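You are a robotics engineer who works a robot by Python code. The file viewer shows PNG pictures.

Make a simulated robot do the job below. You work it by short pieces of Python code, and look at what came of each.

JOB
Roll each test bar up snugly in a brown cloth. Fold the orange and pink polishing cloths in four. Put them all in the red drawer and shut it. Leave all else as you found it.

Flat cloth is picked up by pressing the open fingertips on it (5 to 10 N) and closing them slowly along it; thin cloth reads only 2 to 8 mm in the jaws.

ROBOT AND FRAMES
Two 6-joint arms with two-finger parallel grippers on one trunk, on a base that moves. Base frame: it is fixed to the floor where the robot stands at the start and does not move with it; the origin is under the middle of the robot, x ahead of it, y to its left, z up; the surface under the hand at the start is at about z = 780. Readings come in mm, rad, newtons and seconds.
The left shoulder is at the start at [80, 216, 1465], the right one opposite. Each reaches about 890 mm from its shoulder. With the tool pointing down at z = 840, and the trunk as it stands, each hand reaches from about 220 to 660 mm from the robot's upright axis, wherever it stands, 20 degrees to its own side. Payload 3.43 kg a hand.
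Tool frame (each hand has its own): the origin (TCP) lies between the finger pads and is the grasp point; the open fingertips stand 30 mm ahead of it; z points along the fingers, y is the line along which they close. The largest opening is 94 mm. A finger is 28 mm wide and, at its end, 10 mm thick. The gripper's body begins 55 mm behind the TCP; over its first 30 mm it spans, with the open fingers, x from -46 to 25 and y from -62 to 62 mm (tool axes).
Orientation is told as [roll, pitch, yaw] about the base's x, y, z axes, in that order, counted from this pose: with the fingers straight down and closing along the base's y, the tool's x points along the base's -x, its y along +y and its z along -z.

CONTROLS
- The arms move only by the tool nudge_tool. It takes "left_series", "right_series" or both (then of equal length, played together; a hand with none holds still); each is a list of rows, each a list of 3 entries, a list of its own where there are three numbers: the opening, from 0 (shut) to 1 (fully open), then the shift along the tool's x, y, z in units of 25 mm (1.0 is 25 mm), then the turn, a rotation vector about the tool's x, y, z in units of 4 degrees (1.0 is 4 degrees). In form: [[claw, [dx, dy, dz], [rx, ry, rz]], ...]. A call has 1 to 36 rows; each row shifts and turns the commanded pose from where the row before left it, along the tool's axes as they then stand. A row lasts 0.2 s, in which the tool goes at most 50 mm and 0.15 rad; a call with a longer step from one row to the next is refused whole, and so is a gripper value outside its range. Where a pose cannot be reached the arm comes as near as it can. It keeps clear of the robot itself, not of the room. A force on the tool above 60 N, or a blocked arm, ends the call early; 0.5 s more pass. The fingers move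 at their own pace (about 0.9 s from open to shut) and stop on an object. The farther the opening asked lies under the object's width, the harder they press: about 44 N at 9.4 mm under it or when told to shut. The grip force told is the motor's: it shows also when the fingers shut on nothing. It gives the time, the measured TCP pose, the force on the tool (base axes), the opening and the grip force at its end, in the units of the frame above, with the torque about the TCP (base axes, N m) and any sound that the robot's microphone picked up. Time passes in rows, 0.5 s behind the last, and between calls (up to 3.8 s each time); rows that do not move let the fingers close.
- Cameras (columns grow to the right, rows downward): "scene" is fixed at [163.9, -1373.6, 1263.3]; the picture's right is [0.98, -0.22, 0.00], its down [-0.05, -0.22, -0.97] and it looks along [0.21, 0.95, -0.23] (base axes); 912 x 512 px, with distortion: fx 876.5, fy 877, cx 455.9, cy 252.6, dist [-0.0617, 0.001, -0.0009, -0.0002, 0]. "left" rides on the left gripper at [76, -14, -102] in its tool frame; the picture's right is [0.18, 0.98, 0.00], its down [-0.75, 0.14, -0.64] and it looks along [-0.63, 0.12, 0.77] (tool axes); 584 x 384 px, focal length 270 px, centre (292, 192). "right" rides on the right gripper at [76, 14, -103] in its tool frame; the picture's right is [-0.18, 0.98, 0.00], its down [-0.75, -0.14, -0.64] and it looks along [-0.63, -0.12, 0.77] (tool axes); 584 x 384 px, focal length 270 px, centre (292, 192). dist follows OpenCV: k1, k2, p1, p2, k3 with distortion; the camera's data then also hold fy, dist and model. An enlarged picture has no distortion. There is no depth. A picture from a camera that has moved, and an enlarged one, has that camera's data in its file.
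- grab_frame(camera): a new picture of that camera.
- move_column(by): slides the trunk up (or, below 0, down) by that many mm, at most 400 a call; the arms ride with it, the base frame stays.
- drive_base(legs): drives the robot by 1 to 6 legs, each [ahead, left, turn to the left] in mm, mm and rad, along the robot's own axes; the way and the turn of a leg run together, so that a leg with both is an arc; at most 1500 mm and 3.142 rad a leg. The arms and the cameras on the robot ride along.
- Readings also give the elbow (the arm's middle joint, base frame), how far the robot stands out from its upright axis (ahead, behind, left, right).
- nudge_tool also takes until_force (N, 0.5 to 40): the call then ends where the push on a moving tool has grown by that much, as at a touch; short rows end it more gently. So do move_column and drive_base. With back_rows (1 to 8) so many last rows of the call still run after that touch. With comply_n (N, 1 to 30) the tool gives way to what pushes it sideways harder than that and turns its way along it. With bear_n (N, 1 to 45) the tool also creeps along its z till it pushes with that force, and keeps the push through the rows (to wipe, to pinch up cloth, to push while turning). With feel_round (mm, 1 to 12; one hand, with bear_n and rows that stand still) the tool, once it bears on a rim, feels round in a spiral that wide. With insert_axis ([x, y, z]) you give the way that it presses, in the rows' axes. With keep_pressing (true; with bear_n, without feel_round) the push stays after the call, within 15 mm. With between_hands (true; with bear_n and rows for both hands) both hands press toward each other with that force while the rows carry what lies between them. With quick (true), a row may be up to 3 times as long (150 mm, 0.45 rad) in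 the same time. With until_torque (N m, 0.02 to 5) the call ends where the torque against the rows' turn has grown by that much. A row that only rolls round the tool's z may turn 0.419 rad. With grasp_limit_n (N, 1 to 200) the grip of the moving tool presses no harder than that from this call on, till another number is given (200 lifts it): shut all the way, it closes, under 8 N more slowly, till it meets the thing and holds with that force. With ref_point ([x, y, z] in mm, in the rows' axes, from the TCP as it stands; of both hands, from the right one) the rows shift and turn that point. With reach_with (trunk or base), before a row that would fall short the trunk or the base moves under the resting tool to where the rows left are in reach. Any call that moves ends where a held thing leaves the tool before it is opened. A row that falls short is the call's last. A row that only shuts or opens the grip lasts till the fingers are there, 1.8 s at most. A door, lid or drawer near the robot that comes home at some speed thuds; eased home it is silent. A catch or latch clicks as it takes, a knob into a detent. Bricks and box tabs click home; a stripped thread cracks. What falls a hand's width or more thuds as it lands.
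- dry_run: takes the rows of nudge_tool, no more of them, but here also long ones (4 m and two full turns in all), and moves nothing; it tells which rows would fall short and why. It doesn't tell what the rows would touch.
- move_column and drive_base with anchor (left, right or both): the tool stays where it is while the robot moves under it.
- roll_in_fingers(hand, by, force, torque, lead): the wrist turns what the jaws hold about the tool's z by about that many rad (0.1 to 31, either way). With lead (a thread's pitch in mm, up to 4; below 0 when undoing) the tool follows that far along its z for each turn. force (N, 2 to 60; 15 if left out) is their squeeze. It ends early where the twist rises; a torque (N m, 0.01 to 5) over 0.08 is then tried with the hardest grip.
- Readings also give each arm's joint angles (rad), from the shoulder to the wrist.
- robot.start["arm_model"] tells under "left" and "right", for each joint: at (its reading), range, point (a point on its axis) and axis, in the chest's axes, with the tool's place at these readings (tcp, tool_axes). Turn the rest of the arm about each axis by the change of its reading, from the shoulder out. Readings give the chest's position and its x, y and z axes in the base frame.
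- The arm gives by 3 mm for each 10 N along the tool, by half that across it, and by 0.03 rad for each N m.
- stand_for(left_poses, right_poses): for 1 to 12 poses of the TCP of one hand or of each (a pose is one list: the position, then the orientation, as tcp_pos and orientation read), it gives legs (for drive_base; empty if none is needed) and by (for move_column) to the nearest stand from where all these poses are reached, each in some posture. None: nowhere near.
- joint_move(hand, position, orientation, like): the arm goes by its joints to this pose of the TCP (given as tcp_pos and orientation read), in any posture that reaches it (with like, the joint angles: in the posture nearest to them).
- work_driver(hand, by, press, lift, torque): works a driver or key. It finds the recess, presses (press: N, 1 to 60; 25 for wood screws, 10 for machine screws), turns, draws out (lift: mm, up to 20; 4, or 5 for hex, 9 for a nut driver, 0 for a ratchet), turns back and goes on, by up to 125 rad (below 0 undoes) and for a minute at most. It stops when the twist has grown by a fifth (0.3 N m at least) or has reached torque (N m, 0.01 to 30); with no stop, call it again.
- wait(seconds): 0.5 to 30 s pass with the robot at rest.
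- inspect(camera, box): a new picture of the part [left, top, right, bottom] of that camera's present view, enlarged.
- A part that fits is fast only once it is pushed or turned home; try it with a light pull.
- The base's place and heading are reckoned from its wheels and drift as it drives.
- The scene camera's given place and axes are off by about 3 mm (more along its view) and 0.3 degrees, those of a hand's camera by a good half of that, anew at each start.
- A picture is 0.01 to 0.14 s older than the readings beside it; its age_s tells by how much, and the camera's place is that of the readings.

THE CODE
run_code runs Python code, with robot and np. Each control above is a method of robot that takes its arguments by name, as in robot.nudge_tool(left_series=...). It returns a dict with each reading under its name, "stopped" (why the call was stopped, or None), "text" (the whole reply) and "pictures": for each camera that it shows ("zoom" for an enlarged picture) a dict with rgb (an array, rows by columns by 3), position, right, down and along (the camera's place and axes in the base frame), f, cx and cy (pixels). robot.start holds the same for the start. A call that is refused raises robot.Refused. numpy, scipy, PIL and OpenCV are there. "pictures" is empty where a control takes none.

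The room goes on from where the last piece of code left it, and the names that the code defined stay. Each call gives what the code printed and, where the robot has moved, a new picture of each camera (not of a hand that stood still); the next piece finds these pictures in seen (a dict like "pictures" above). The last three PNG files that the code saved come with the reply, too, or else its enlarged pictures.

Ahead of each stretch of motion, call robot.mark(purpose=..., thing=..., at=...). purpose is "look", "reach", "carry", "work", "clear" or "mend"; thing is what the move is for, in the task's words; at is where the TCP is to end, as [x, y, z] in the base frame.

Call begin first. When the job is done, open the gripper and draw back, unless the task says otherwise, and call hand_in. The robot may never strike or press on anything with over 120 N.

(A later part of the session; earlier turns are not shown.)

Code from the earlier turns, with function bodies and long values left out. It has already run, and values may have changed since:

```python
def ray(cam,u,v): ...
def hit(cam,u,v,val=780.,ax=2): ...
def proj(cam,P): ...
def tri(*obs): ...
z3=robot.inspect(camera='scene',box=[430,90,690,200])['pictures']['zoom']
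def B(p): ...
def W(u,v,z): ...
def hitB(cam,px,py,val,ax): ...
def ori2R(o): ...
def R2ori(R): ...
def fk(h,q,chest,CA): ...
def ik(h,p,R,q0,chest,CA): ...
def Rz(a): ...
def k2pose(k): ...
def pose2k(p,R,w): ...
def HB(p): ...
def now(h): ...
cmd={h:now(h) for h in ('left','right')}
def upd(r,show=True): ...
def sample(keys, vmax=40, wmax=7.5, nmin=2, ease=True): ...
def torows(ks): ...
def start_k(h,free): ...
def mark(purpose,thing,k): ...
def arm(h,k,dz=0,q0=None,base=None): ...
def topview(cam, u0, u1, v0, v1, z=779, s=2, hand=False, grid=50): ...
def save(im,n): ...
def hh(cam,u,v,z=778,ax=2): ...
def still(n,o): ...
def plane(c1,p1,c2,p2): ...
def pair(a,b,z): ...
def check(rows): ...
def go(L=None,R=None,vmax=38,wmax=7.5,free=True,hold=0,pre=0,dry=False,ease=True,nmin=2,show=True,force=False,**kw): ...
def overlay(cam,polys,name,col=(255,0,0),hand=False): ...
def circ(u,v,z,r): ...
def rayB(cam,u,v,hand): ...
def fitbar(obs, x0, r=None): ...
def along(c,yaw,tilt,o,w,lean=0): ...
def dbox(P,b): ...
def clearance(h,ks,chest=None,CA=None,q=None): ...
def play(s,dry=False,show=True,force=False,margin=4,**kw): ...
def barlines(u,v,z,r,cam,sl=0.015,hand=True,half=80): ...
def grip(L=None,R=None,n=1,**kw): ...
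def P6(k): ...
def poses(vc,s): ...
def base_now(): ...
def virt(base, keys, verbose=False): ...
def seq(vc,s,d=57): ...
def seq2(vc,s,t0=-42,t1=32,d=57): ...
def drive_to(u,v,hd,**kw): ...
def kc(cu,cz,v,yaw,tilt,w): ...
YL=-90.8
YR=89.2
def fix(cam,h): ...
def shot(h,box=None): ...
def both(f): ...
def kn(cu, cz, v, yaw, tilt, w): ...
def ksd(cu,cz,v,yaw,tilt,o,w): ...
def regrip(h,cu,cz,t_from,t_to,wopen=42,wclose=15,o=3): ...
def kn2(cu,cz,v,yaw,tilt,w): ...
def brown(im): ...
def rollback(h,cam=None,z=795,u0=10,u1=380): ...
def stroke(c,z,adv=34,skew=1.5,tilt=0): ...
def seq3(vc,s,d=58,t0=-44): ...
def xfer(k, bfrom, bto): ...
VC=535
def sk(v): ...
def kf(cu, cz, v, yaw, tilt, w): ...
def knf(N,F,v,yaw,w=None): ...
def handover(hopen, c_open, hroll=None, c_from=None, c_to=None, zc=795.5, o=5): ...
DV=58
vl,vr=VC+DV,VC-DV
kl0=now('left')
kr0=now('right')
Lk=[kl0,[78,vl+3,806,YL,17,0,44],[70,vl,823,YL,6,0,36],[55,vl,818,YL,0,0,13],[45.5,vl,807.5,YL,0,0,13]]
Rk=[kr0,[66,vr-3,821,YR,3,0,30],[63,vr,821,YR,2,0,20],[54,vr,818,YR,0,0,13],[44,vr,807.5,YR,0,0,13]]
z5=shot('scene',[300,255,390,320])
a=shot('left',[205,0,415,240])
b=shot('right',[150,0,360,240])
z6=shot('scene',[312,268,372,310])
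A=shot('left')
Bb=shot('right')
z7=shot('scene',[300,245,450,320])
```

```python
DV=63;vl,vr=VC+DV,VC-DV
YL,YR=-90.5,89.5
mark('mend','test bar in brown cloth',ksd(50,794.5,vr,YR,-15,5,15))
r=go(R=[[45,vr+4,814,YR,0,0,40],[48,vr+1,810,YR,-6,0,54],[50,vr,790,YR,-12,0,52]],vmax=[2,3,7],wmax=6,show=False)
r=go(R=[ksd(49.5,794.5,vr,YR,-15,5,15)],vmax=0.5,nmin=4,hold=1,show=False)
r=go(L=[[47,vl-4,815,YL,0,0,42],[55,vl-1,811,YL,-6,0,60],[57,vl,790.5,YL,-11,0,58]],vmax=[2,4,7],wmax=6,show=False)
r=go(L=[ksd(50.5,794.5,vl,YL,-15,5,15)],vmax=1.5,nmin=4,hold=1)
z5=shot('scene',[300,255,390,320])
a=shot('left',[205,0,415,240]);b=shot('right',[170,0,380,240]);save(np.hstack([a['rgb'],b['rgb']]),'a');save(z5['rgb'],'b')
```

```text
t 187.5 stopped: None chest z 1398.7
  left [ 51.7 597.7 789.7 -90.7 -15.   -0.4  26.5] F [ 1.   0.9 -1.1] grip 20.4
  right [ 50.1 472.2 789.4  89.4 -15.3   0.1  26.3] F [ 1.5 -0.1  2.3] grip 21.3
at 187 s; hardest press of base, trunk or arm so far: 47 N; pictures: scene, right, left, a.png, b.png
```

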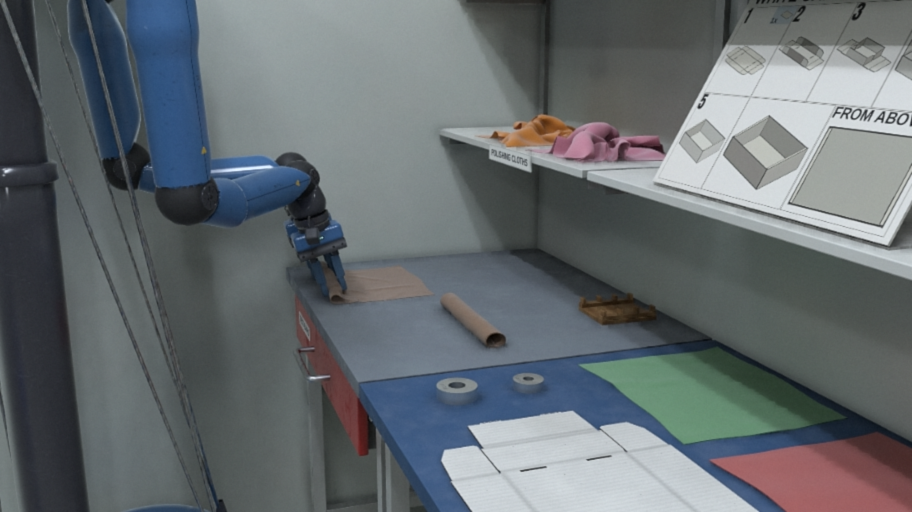

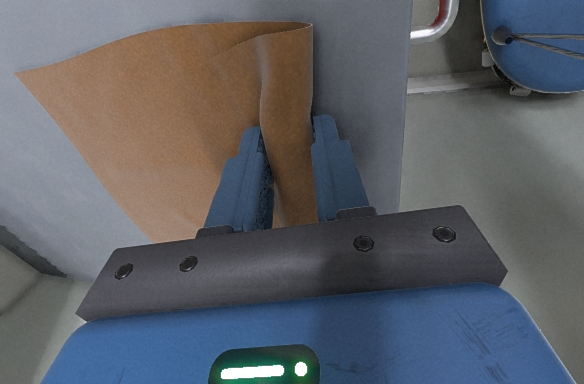

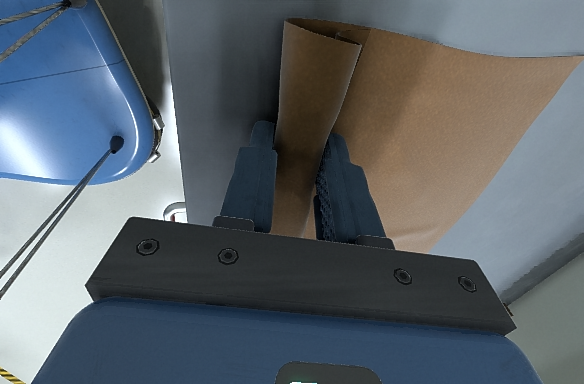

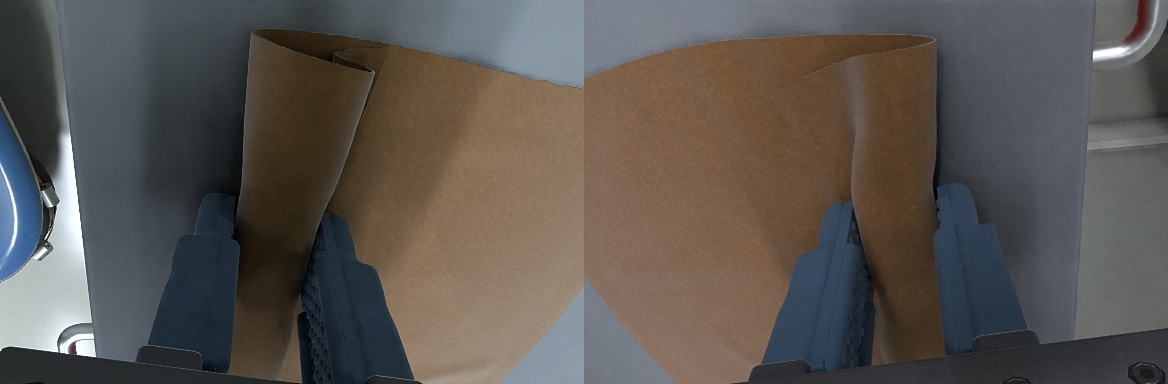

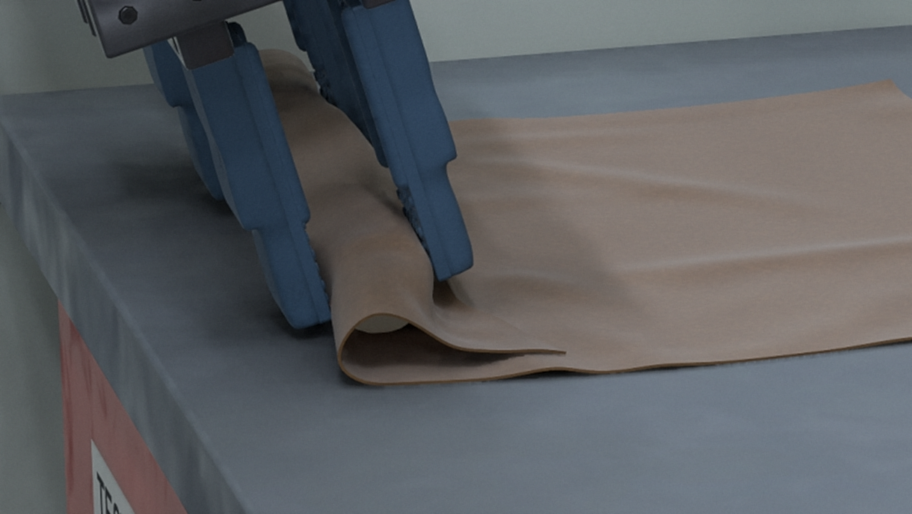

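```python
def sk(v): return (v-VC)*0.006
def ksd(cu,cz,v,yaw,tilt,o,w):
    t=np.radians(tilt); return [cu+sk(v)-o*np.sin(t),v,cz-o*np.cos(t),yaw,tilt,0,w]
mark('work','test bar in brown cloth',ksd(68,797,vr,YR,26,5,15))
r=go(**both(lambda v,y:[ksd(51,797,v,y,-9,5,15),ksd(55.5,797,v,y,12,5,15),ksd(58.5,797.3,v,y,26,5,15)]),vmax=8,wmax=6)
r=handover('right',58.5)
r=handover('left',68,'right',58.5,68)
z5=shot('scene',[300,255,390,320])
a=shot('left',[205,0,415,240]);b=shot('right',[170,0,380,240]);save(np.hstack([a['rgb'],b['rgb']]),'a');save(z5['rgb'],'b')
```

```text
t 189.9 stopped: None chest z 1398.6
  left [ 57.4 598.1 791.9 -90.3  25.9  -0.1  26.5] F [-5.1 -1.5 -1.3] grip 20.9
  right [ 55.9 472.3 792.   89.6  26.    0.   26.4] F [ 0.8  2.1 -4.9] grip 21.7
t 194.4 stopped: None chest z 1398.7
  left [ 58.1 598.5 791.7 -90.2  25.7  -0.   26.5] F [-3.5  0.3 -0.5] grip 20.9
  right [ 59.  472.1 790.   89.5 -14.8  -0.2  26.4] F [ 0.  -2.7  2.7] grip 20.1
t 198.8 stopped: None chest z 1398.7
  left [ 69.6 597.9 789.8 -90.7 -14.8   0.1  26.4] F [-1.9  0.9  2.8] grip 20.7
  right [ 65.4 471.5 792.   89.3  25.7   0.1  26.3] F [-0.1 -0.1 -1.9] grip 20.5
at 199 s; hardest press of base, trunk or arm so far: 47 N; pictures: scene, right, left, a.png, b.png
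```

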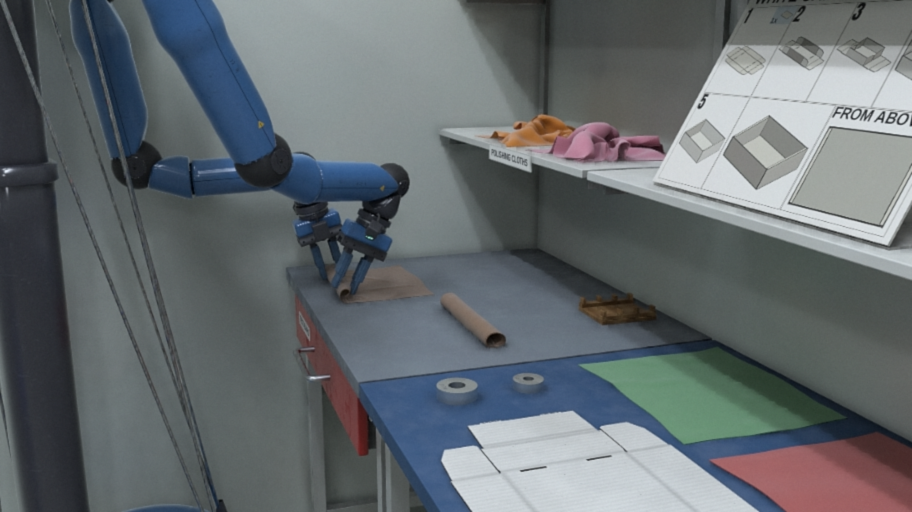

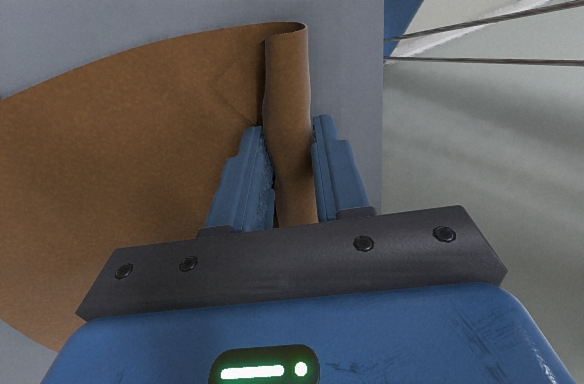

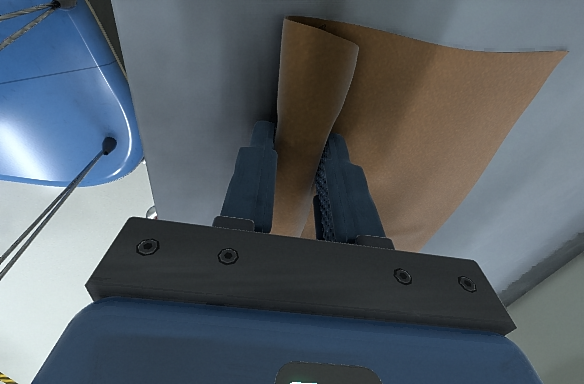

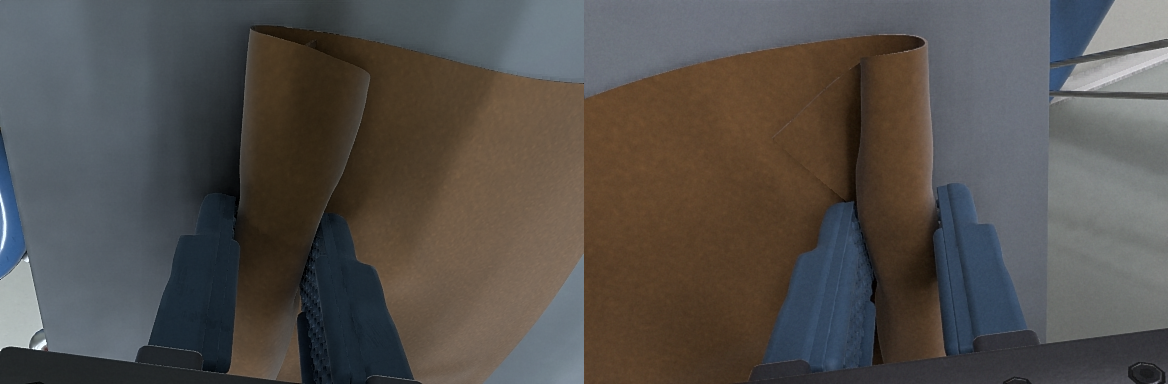

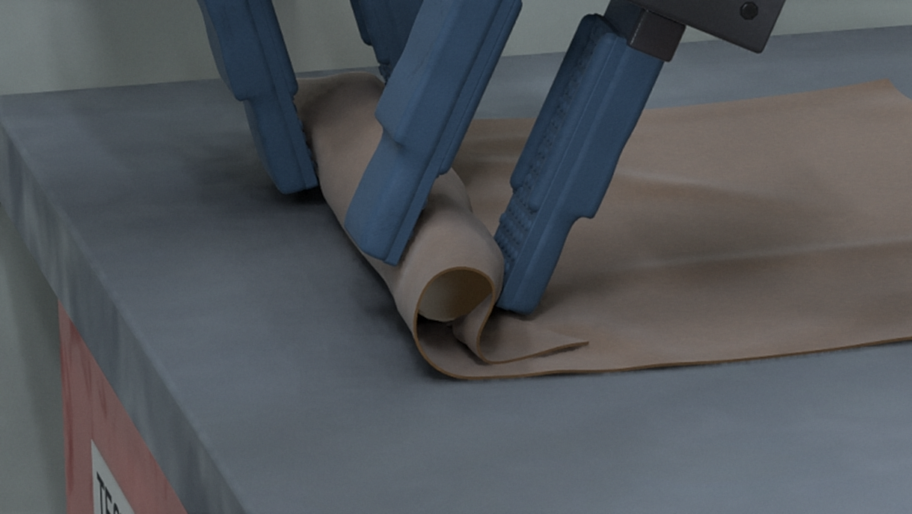

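```python
kr0=now('right');kr0[6]=44;kr0[2]+=5
kl0=now('left');kl0[6]=15
mark('work','test bar in brown cloth',[66,477,806.5,YR,0,0,13])
r=go(L=[kl0,ksd(72.5,796,vl,YL,5,5,15),ksd(77.5,797.3,vl,YL,25,5,15)],R=[kr0,[66,vr,803,YR,16,0,46],[68,vr+2,821,YR,4,0,44]],vmax=[1.6,8,8],wmax=6,show=False)
r=go(R=[[66.5,477,817,YR,0,0,13],[66.5,477,808,YR,0,0,13]],vmax=[1.6,4],show=False)
kl0=now('left');kl0[6]=42;kl0[2]+=3.5
kr=[66.5,477,806,YR,0,0,13]
r=go(L=[kl0,[78,vl,806,YL,17,0,44],[72,vl-2,822,YL,6,0,36],[67.5,593,817,YL,0,0,13],[67.5,593,806,YL,0,0,13]],R=[kr]*5,vmax=[1.6,10,10,4,5],wmax=7)
print(rollback('left'),rollback('right'))
z5=shot('scene',[300,255,390,320])
```

```text
t 206.2 stopped: None chest z 1398.7
  left [ 67.5 592.9 807.3 -90.7   0.3  -0.1  13.5] F [-1.4  0.2  1. ] grip 0.0
  right [ 66.4 477.2 807.3  89.6   0.1   0.1  14.2] F [-1.2  0.6  4.7] grip 0.7
[76.5, 75.5] [76.5, 76.0]
at 206 s; hardest press of base, trunk or arm so far: 47 N; pictures: scene, right, left, 381_zoom.png
```

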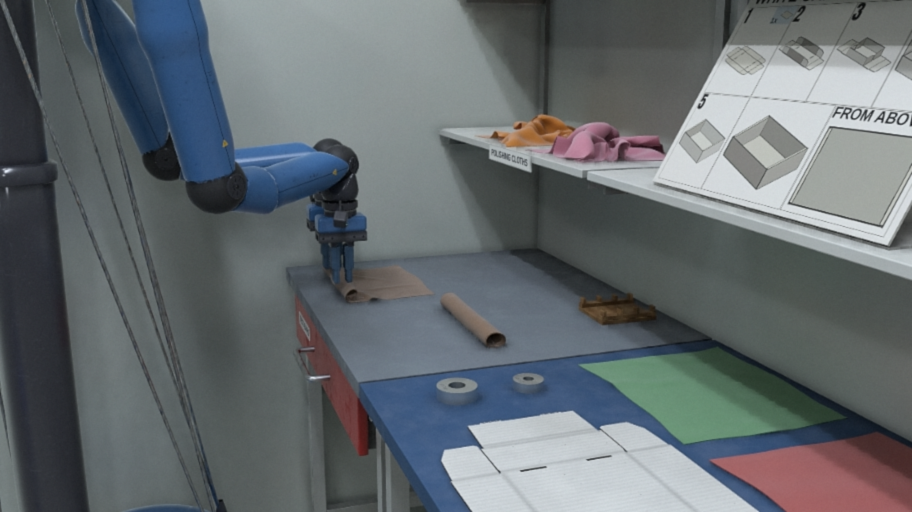

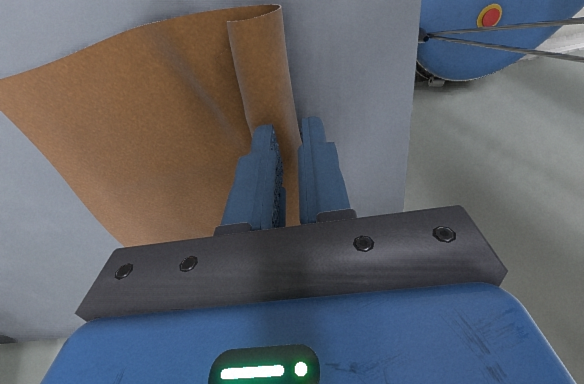

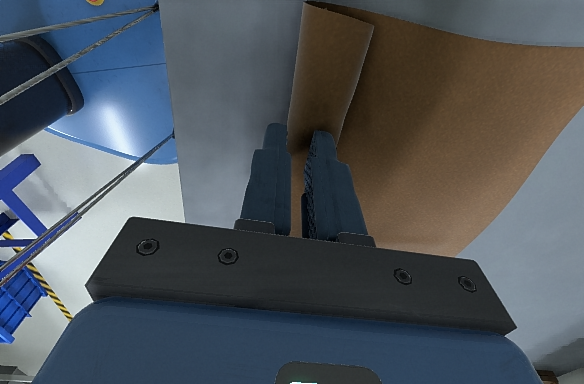

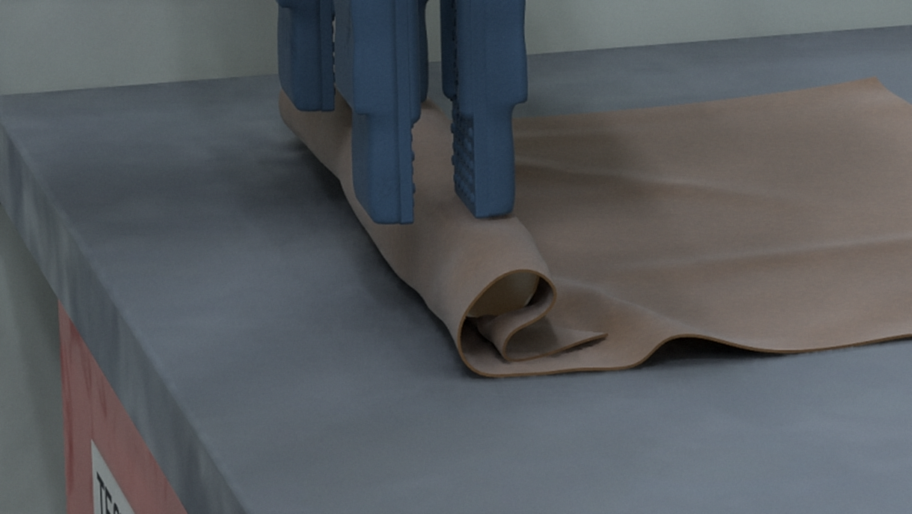

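```python
DV=58;vl,vr=VC+DV,VC-DV
mark('work','rolled test bar',[114,vr,806,YR,0,0,13])
r=go(**both(lambda v,y:[[114+sk(v),v,806,y,0,0,13]]),vmax=10,free=False)
a_,b_=rollback('left'),rollback('right');print(a_,b_)
z5=shot('scene',[315,255,405,320])
```

```text
t 207.9 stopped: None chest z 1398.7
  left [114.1 592.6 806.9 -90.7   0.4  -0.1  13.5] F [-2.1  2.5 -2. ] grip 0.0
  right [113.3 477.5 806.8  89.6   0.3   0.1  14.2] F [-3.4  0.3  2.9] grip 0.1
[99.1, 99.1] [98.6, 97.6]
at 208 s; hardest press of base, trunk or arm so far: 47 N; pictures: scene, right, left, 387_zoom.png
```

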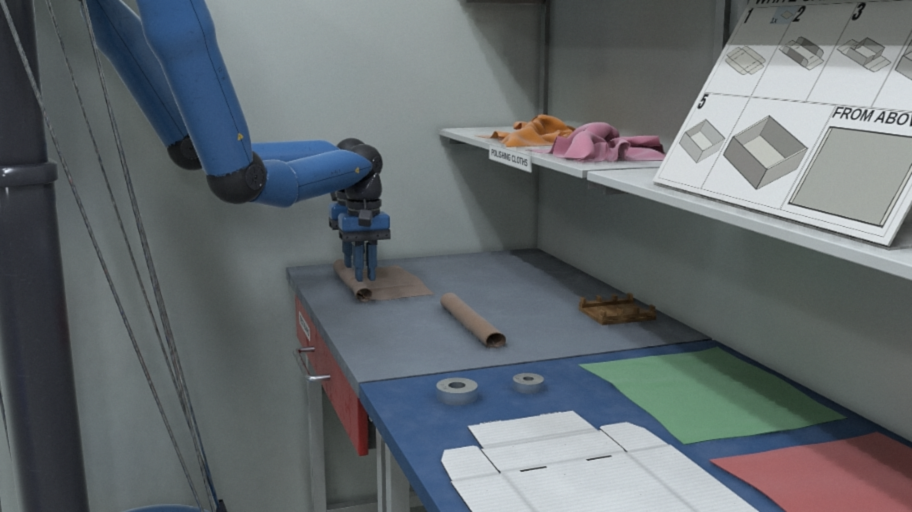

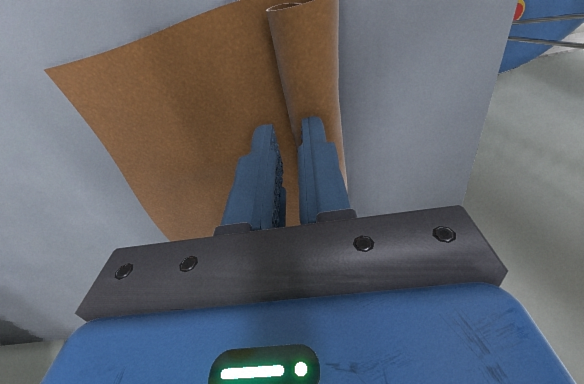

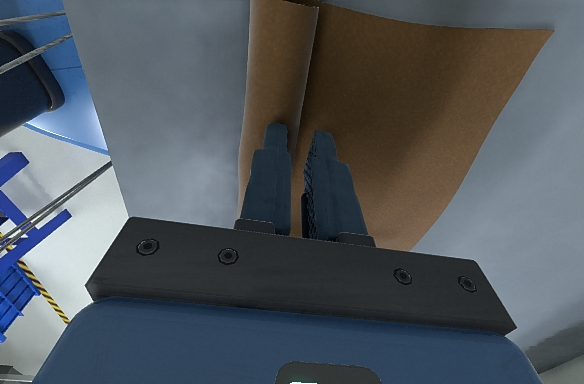

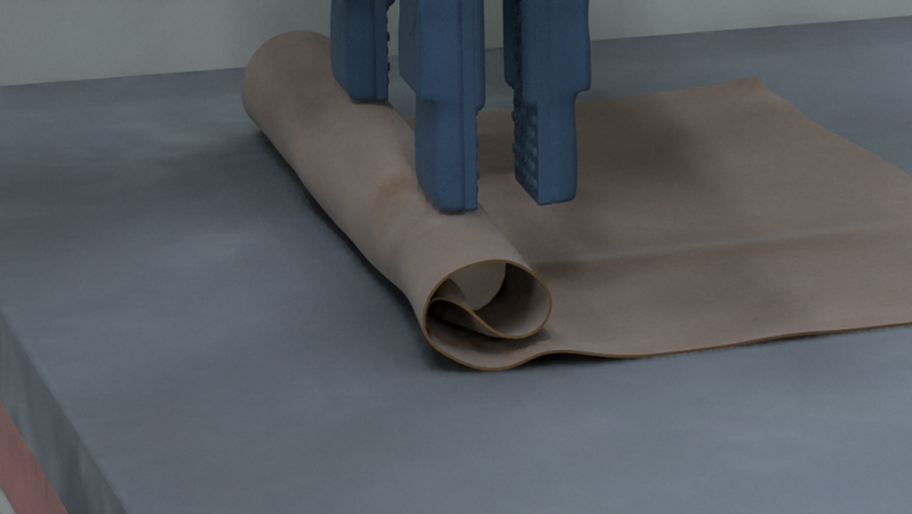

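```python
def reset(v,y,c,z): return [[c+16,v,z+8,y,0,0,13],[c-10,v,z+9,y,0,0,13],[c-12+sk(v),v,z,y,0,0,13]]
mark('work','rolled test bar',[138,vr,806,YR,0,0,13])
r=go(L=reset(vl,YL,99,805.8),vmax=[7,18,7],show=False,free=False)
r=go(R=reset(vr,YR,99,806.2),vmax=[7,18,7],show=False,free=False)
r=go(**both(lambda v,y:[[139+sk(v),v,806.2,y,0,0,13]]),vmax=12,free=False)
a_,b_=rollback('left'),rollback('right');print(a_,b_)
z5=shot('scene',[325,255,415,320])
```

```text
t 213.6 stopped: None chest z 1398.7
  left [139.2 593.2 807.5 -90.7   0.3  -0.1  13.5] F [-2.2  0.4  0.6] grip 0.1
  right [138.5 477.  807.4  89.6  -0.    0.2  11.3] F [-1.3 -1.1  4.6] grip 0.0
[122.3, 121.8] [125.5, 123.0]
at 214 s; hardest press of base, trunk or arm so far: 47 N; pictures: scene, right, left, 397_zoom.png
```

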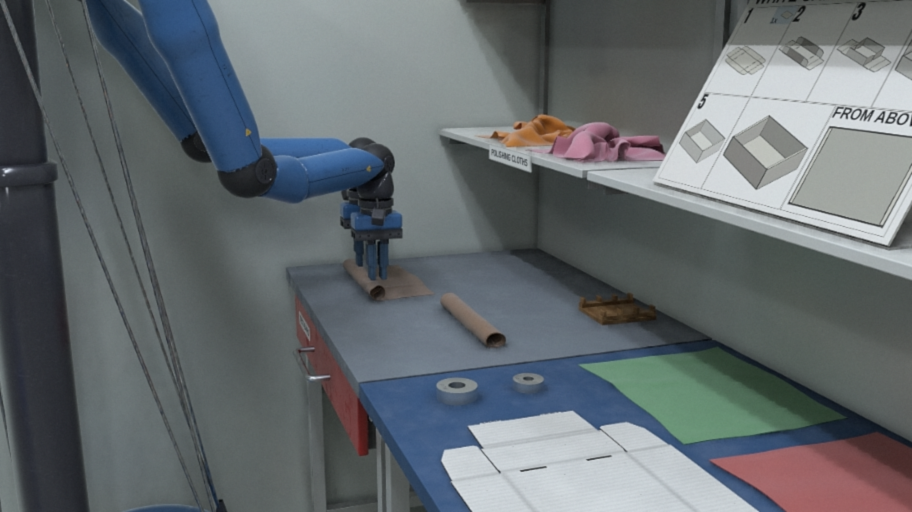

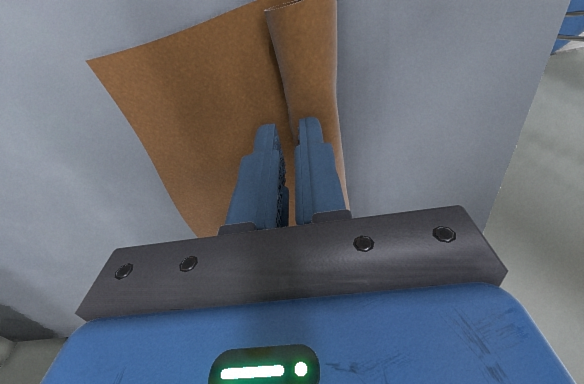

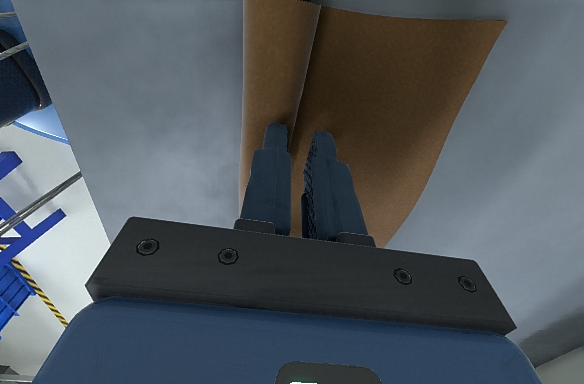

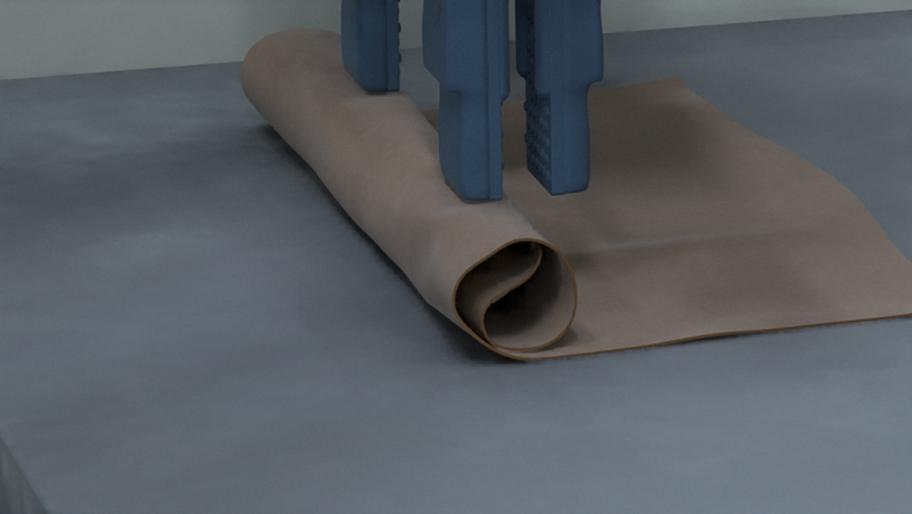

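```python
c=stroke(124,806.4,skew=0)
assert 150<c<170
c=stroke(c,807.4,tilt=-4,skew=0)
a=shot('left');b=shot('right')
save(np.hstack([topview(a,120,280,380,700,s=2,z=781,hand=True,grid=25),topview(b,120,280,380,700,s=2,z=781,hand=True,grid=25)]),'t2')
z5=shot('scene',[355,250,445,315]);save(z5['rgb'],'b')
```

```text
t 217.0 stopped: None chest z 1398.7
  left [172.8 593.  807.9 -90.3   0.   -0.   12.7] F [-1.4 -0.3  3.1] grip 0.1
  right [171.7 477.1 808.2  89.5  -0.    0.3  11.3] F [-2.5  0.8  8.2] grip 0.1
roll at [162.8, 161.8] [161.8, 161.3]
t 220.3 stopped: None chest z 1398.7
  left [208.1 593.  808.7 -90.7  -4.    0.1  12.8] F [-3.1  0.   3.8] grip 0.1
  right [209.3 477.1 809.2  89.6  -4.3   0.1  13.3] F [-2.8 -0.6  6.7] grip 0.0
roll at [201.1, 201.1] [202.3, 202.3]
at 220 s; hardest press of base, trunk or arm so far: 47 N; pictures: scene, right, left, t2.png, b.png
```

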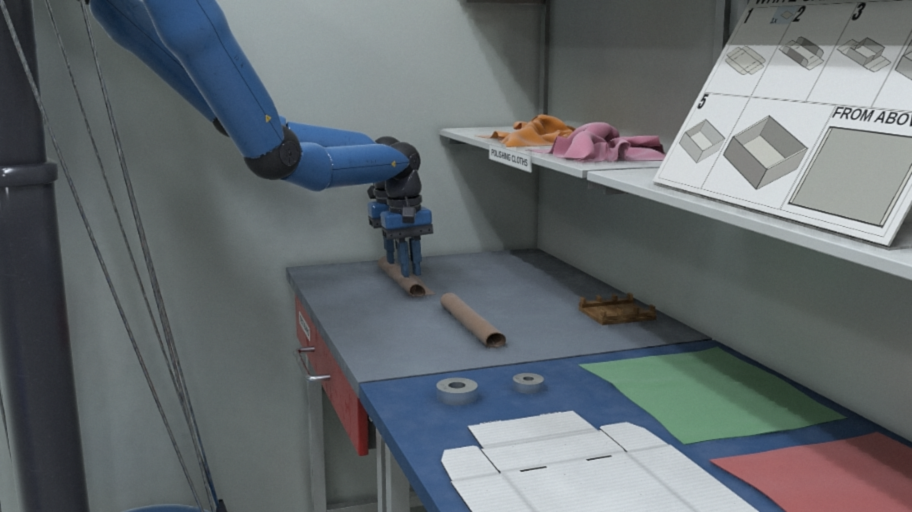

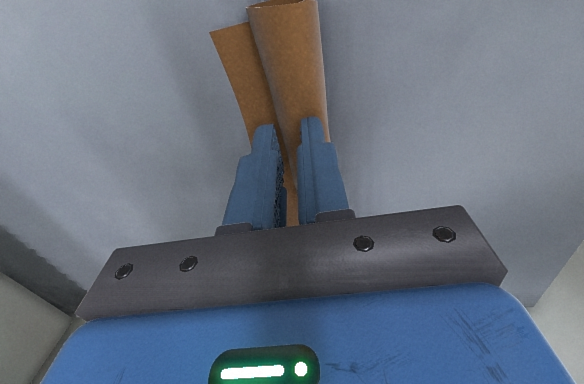

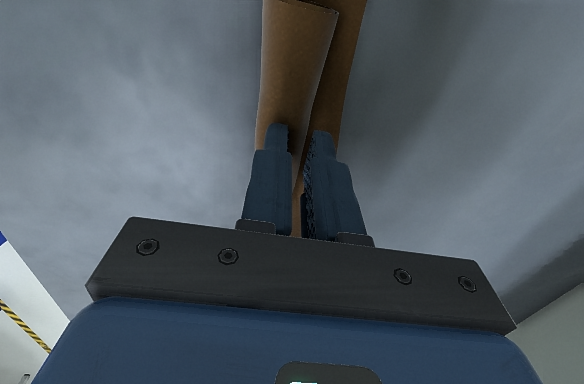

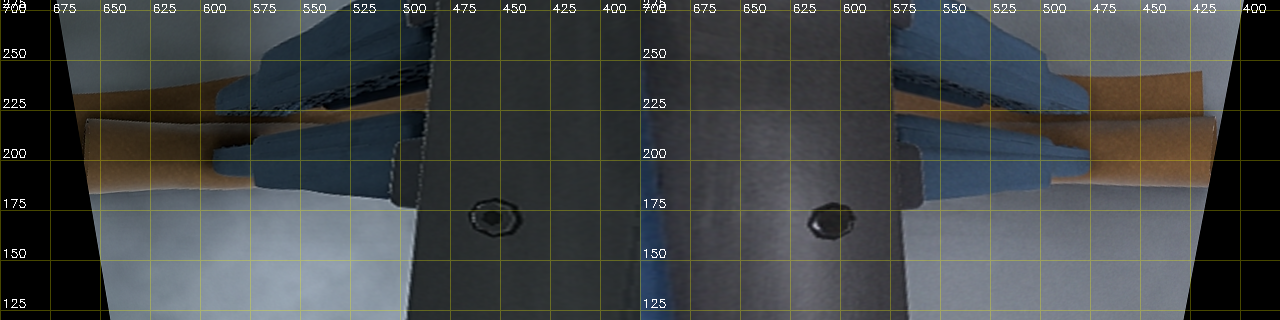

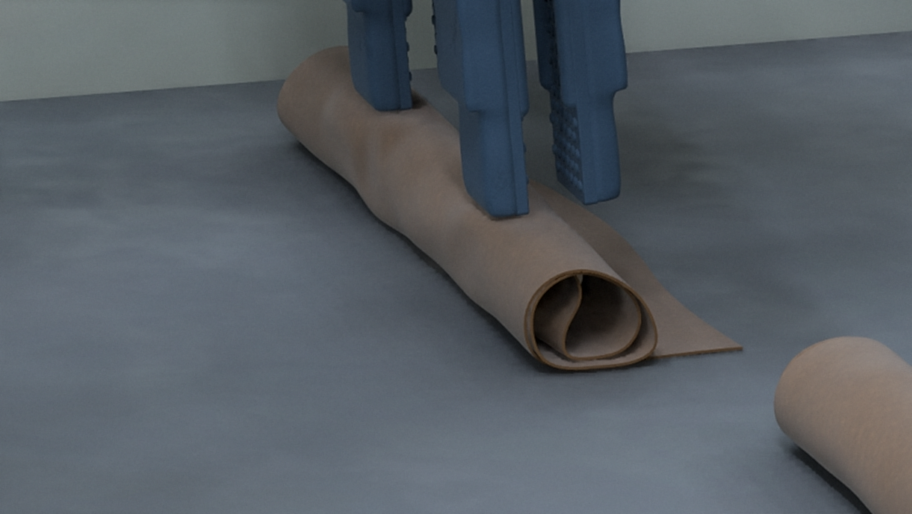

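```python
c=stroke(201.5,808.6,adv=30,tilt=-10,skew=0)
mark('clear','rolled test bar',[235,vr,850,YR,-14,0,30])
r=go(**both(lambda v,y:[[236,v,835,y,-11,0,13]]),vmax=10)
z5=shot('scene',[370,245,530,360])
```

```text
t 223.4 stopped: None chest z 1398.6
  left [239.8 593.3 809.2 -90.2 -10.   -0.   12.7] F [-2.7 -0.5 -0.2] grip 0.1
  right [238.9 477.3 808.7  89.1  -9.7  -0.3  13.3] F [-2.3  1.6  4.3] grip 0.1
roll at [234.9, 234.4] [237.0, 236.0]
t 224.9 stopped: None chest z 1398.6
  left [235.9 592.7 833.4 -90.8 -10.9   0.1  12.7] F [-0.3  0.7 -2.1] grip 0.1
  right [236.2 476.7 832.5  89.5 -11.   -0.3  13.3] F [-0.7  1.2  0.6] grip 0.1
at 225 s; hardest press of base, trunk or arm so far: 47 N; pictures: scene, right, left, 417_zoom.png
```

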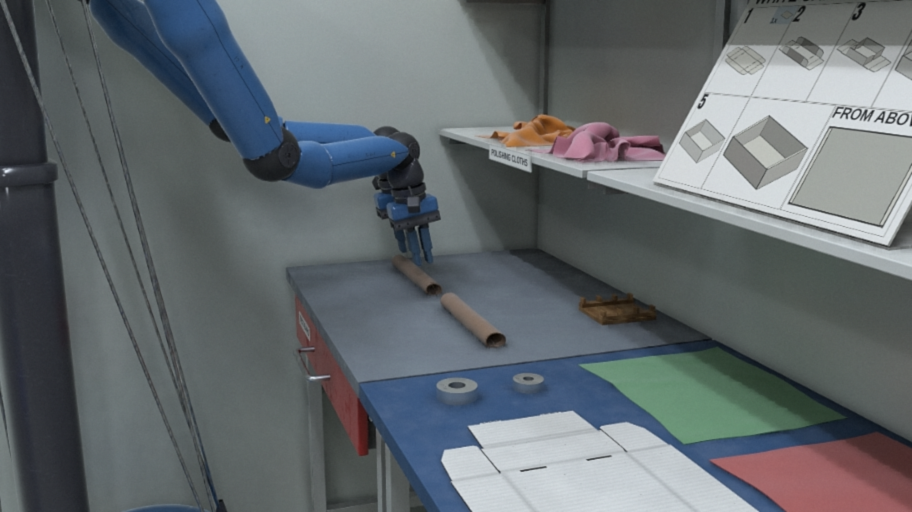

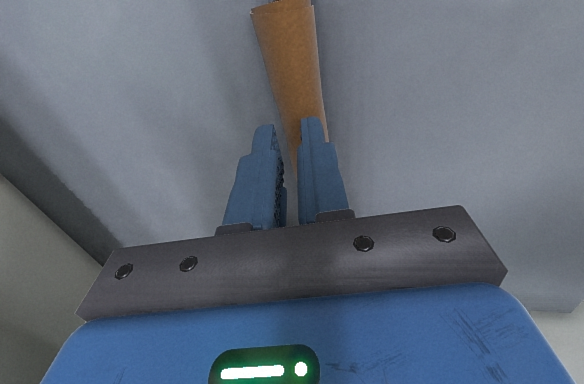

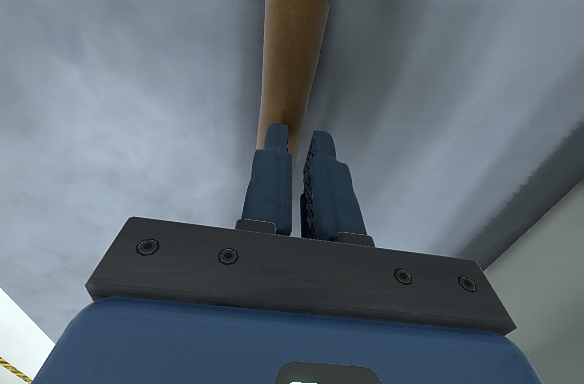

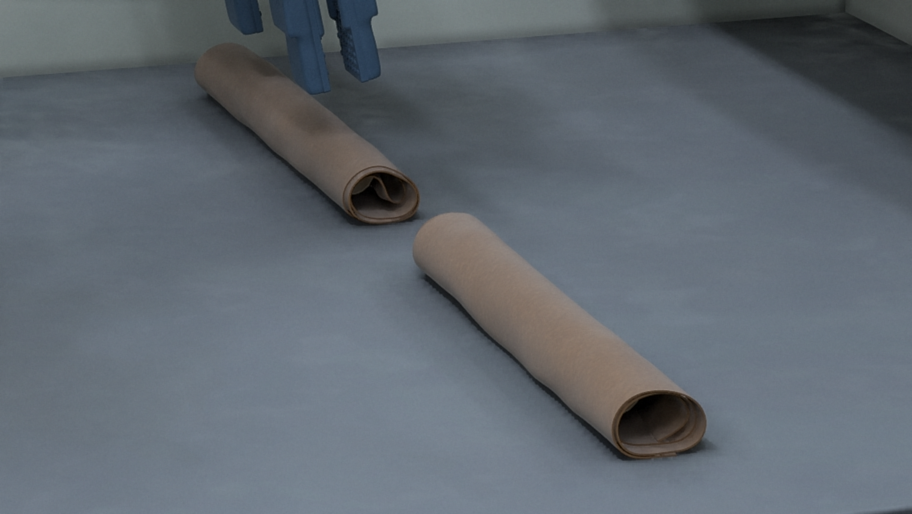

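```python
zo=shot('scene',[465,100,595,165]);zp=shot('scene',[520,105,680,180])
print('orange corner',hitB(z3,157,226,1080,2),'orange edge',hitB(z3,268,264,1080,2),hitB(z3,425,258,1080,2))
print('pink corner',hitB(z3,335,276,1080,2),hitB(z3,520,317,1080,2),hitB(z3,640,315,1080,2),hitB(z3,815,312,1080,2))
```

```text
orange corner [ 374.3  536.6 1080. ] orange edge [ 361.3  325.3 1080. ] [ 453.3  325.1 1080. ]
pink corner [ 373.4  262.5 1080. ] [ 390.1   82.5 1080. ] [ 446.6   71.1 1080. ] [ 530.2   54.6 1080. ]
at 225 s; hardest press of base, trunk or arm so far: 47 N; pictures: 419_zoom.png, 420_zoom.png
```

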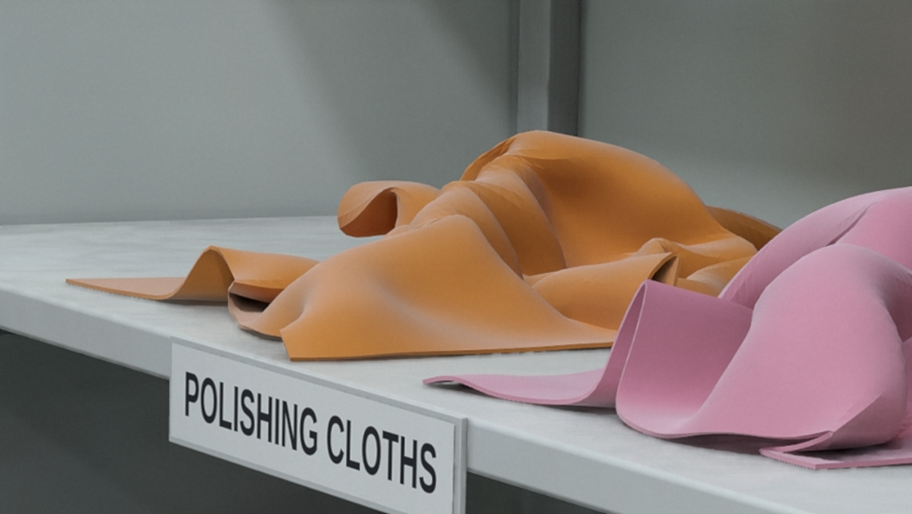

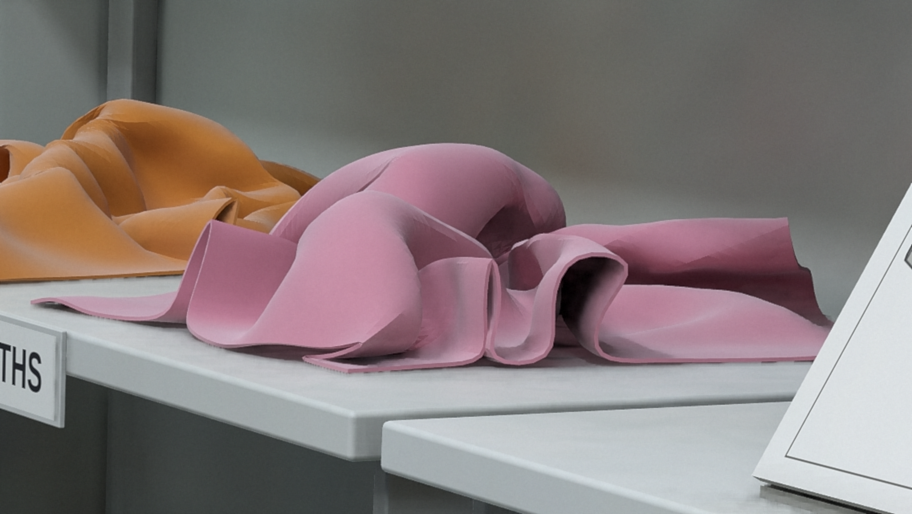

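```python
YL,YR=-90,90
def seqS(v,y,vf):
    return [[280,v,1150,y,-45,0,60],[350,v,1065,y,-45,0,60],[355,v,1090,y,-45,0,0],[200,vf,1130,y,-45,0,0],[10,vf,1080,y,-45,0,0],[170,vf,930,y,-35,0,0],[15,vf,792,y,-45,0,0]]
for base in ([-380,330,1399,0],[-360,330,1399,0],[-400,330,1399,0]):
    print(base,'orange',virt(base,{'left':seqS(530,-90,475),'right':seqS(330,90,185)}),'pink',virt(base,{'left':seqS(260,-90,475),'right':seqS(85,90,185)}))
    for tl_,tr_ in ((-15,12),(-25,0),(-20,15)):
        print('  inline',tl_,tr_,virt(base,{'left':[[35,450,850,0,tl_,0,60],[35,330,783,0,tl_,0,60]],'right':[[140,200,850,170,tr_,0,60],[140,330,783,179,tr_,0,60]]}))
```

```text
[-380, 330, 1399, 0] orange ['left hand would fall short: row 5, 6 (row 5: joint 3 at its end (1 is at the shoulder); short by 83.0 mm and 0.0 rad; another posture of the arm reach', 'right hand would fall short: row 5, 6 (row 5: joint 3 at its end (1 is at the shoulder); short by 84.0 mm and 0.0 rad; another posture of the arm reac'] pink ['left hand would fall short: row 5, 6 (row 5: joint 3 at its end (1 is at the shoulder); short by 83.0 mm and 0.0 rad; another posture of the arm reach', 'right hand would fall short: row 5, 6 (row 5: joint 3 at its end (1 is at the shoulder); short by 84.0 mm and 0.0 rad; another posture of the arm reac']
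  inline -15 12 ['every row is in reach']
  inline -25 0 ['every row is in reach']
  inline -20 15 ['every row is in reach']
[-360, 330, 1399, 0] orange ['left hand would fall short: row 5, 6 (row 5: joint 3 at its end (1 is at the shoulder); short by 108.0 mm and 0.0 rad; another posture of the arm reac', 'right hand would fall short: row 5, 6 (row 5: joint 3 at its end (1 is at the shoulder); short by 108.0 mm and 0.0 rad; another posture of the arm rea'] pink ['left hand would fall short: row 5, 6 (row 5: joint 3 at its end (1 is at the shoulder); short by 108.0 mm and 0.0 rad; another posture of the arm reac', 'right hand would fall short: row 5, 6 (row 5: joint 3 at its end (1 is at the shoulder); short by 108.0 mm and 0.0 rad; another posture of the arm rea']
  inline -15 12 ['every row is in reach']
  inline -25 0 ['every row is in reach']
  inline -20 15 ['every row is in reach']
[-400, 330, 1399, 0] orange ['left hand would fall short: row 5 (row 5: joint 3 at its end (1 is at the shoulder); short by 59.0 mm and 0.0 rad; another posture of the arm reaches ', 'right hand would fall short: row 5 (row 5: joint 3 at its end (1 is at the shoulder); short by 59.0 mm and 0.0 rad; another posture of the arm reaches'] pink ['left hand would fall short: row 5 (row 5: joint 3 at its end (1 is at the shoulder); short by 59.0 mm and 0.0 rad; another posture of the arm reaches ', 'right hand would fall short: row 5 (row 5: joint 3 at its end (1 is at the shoulder); short by 59.0 mm and 0.0 rad; another posture of the arm reaches']
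  inline -15 12 ['every row is in reach']
  inline -25 0 ['every row is in reach']
  inline -20 15 ['every row is in reach']
at 225 s; hardest press of base, trunk or arm so far: 47 N; pictures: scene
```

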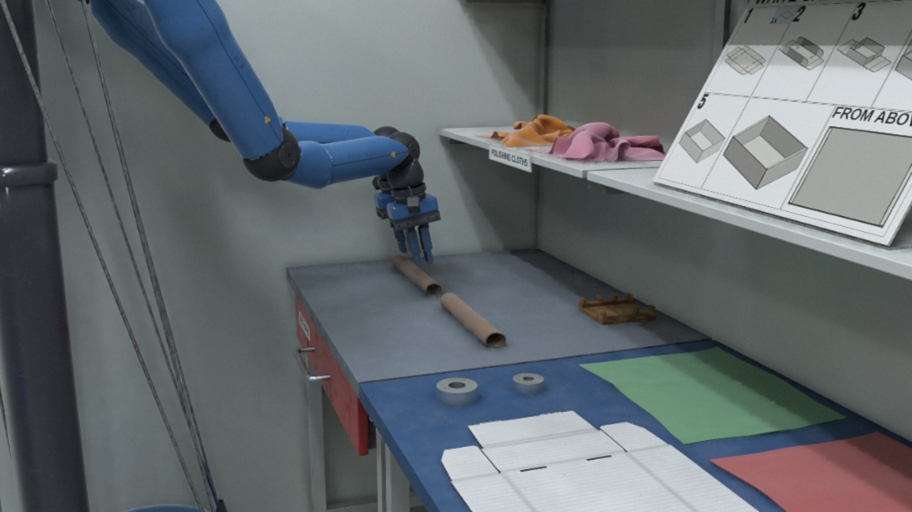

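```python
for base in ([-390,330,1400],[-390,330,1470],[-390,330,1505]):
    print(base)
    for k in ([355,530,1085,-90,-45,0,0],[200,475,1120,-90,-35,0,0],[20,475,1080,-90,-35,0,0],[20,475,1080,-90,-25,0,0],[20,475,1080,-90,-15,0,0],[170,475,930,-90,-25,0,0],[15,475,792,-90,-45,0,0],[140,330,783,-179,10,0,0]):
        a_=arm('left',k,base=base,q0=[0,0.3,0,1.5,0,-1,-1.5]); print('  ',k[:5],a_['err'],a_['q'])
```

```text
[-390, 330, 1400]
   [355, 530, 1085, -90, -45] 0.0 [-0.03, 0.53, 0.0, 1.63, -0.02, -1.37, -1.54]
   [200, 475, 1120, -90, -35] 0.0 [-0.19, 0.37, 0.0, 2.15, -0.11, -1.91, -1.46]
   [20, 475, 1080, -90, -35] 21.1 [-0.37, -0.07, 0.0, 2.57, -0.24, -1.96, -1.35]
   [20, 475, 1080, -90, -25] 22.9 [-0.3, -0.06, 0.0, 2.57, -0.15, -2.01, -1.37]
   [20, 475, 1080, -90, -15] 51.3 [-0.26, -0.06, 0.0, 2.54, -0.08, -2.01, -1.37]
   [170, 475, 930, -90, -25] 0.0 [-0.18, 0.13, 0.0, 1.87, -0.08, -1.57, -1.4]
   [15, 475, 792, -90, -45] 0.0 [-0.42, -0.46, 0.0, 1.83, -0.47, -0.68, -0.89]
   [140, 330, 783, -179, 10] 0.0 [-0.41, 0.6, 0.0, 0.74, 0.07, -1.5, -2.72]
[-390, 330, 1470]
   [355, 530, 1085, -90, -45] 0.0 [-0.03, 0.45, 0.0, 1.52, -0.02, -1.19, -1.54]
   [200, 475, 1120, -90, -35] 0.0 [-0.19, 0.24, 0.0, 2.07, -0.11, -1.7, -1.43]
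   [20, 475, 1080, -90, -35] 0.0 [-0.35, -0.29, 0.0, 2.5, -0.2, -1.63, -1.29]
   [20, 475, 1080, -90, -25] 0.0 [-0.3, -0.15, 0.0, 2.46, -0.13, -1.89, -1.34]
   [20, 475, 1080, -90, -15] 14.3 [-0.26, -0.08, 0.0, 2.4, -0.07, -2.01, -1.36]
   [170, 475, 930, -90, -25] 0.0 [-0.18, 0.09, 0.0, 1.69, -0.08, -1.35, -1.39]
   [15, 475, 792, -90, -45] 0.0 [-0.42, -0.38, 0.0, 1.54, -0.64, -0.5, -0.69]
   [140, 330, 783, -179, 10] 14.9 [-0.41, 0.76, 0.0, 0.22, 0.08, -1.09, -2.75]
[-390, 330, 1505]
   [355, 530, 1085, -90, -45] 0.0 [-0.03, 0.43, 0.0, 1.44, -0.02, -1.09, -1.54]
   [200, 475, 1120, -90, -35] 0.0 [-0.19, 0.19, 0.0, 2.01, -0.11, -1.6, -1.42]
   [20, 475, 1080, -90, -35] 0.0 [-0.35, -0.35, 0.0, 2.42, -0.2, -1.49, -1.27]
   [20, 475, 1080, -90, -25] 0.0 [-0.3, -0.21, 0.0, 2.39, -0.13, -1.75, -1.32]
   [20, 475, 1080, -90, -15] 0.0 [-0.26, -0.09, 0.0, 2.32, -0.07, -1.98, -1.35]
   [170, 475, 930, -90, -25] 0.0 [-0.18, 0.08, 0.0, 1.59, -0.08, -1.24, -1.38]
   [15, 475, 792, -90, -45] 0.0 [-0.42, -0.33, 0.0, 1.37, -0.79, -0.42, -0.52]
   [140, 330, 783, -179, 10] 33.1 [-0.42, 0.71, 0.0, 0.22, 0.08, -0.99, -2.75]
at 225 s; hardest press of base, trunk or arm so far: 47 N; pictures: none, as the robot has not moved
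```

```python
mark('reach','orange polishing cloth',[270,330,1160,90,-45,0,60])
r=go(L=[[200,590,900,-88,-20,0,30],[120,610,1040,-74,-35,8,60]],R=[[205,470,900,92,-20,0,30],[170,430,1040,106,-35,8,60]],vmax=42,show=False)
r=drive_to(-388,330,0)
r=upd(robot.move_column(by=62))
for h in cmd: cmd[h][:6]=now(h)[:6]
r=go(L=[[275,520,1165,-90,-45,0,60]],R=[[275,335,1165,90,-45,0,60]],vmax=36)
a=shot('left');b=shot('right')
save(np.hstack([topview(a,320,620,260,620,s=1.8,z=1082,hand=True,grid=25),topview(b,320,620,260,620,s=1.8,z=1082,hand=True,grid=25)]),'t2')
```

```text
leg [-17.8 -68.6] -0.2772162712433013
t 229.0 stopped: None chest z 1398.7
  left [ 148.9  396.  1039.6  -93.3  -35.8   -3.3   60.9] F [ 2.2  1.4 -1.3] grip 0.2
  right [ 148.1  207.1 1039.7   87.2  -35.6   -2.6   60.8] F [-0.4  0.1  1.4] grip 0.1
base [-388.5  329.3 1398.7    0.1]
t 230.3 stopped: None chest z 1460.5
  left [ 148.7  396.8 1100.8  -93.2  -35.8   -3.4   60.9] F [-0.   0.6 -0.6] grip 0.1
  right [ 147.8  207.8 1100.9   87.2  -35.6   -2.7   60.8] F [-1.3  0.4  0.7] grip 0.0
t 232.3 stopped: None chest z 1460.5
  left [ 276.1  520.  1165.7  -90.2  -44.9   -0.1   60.9] F [ 0.3  0.5 -2.4] grip 0.1
  right [ 275.3  334.6 1166.5   90.2  -45.     0.1   60.8] F [0.5 0.1 1.6] grip 0.0
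at 232 s; hardest press of base, trunk or arm so far: 47 N; pictures: scene, right, left, t2.png
```

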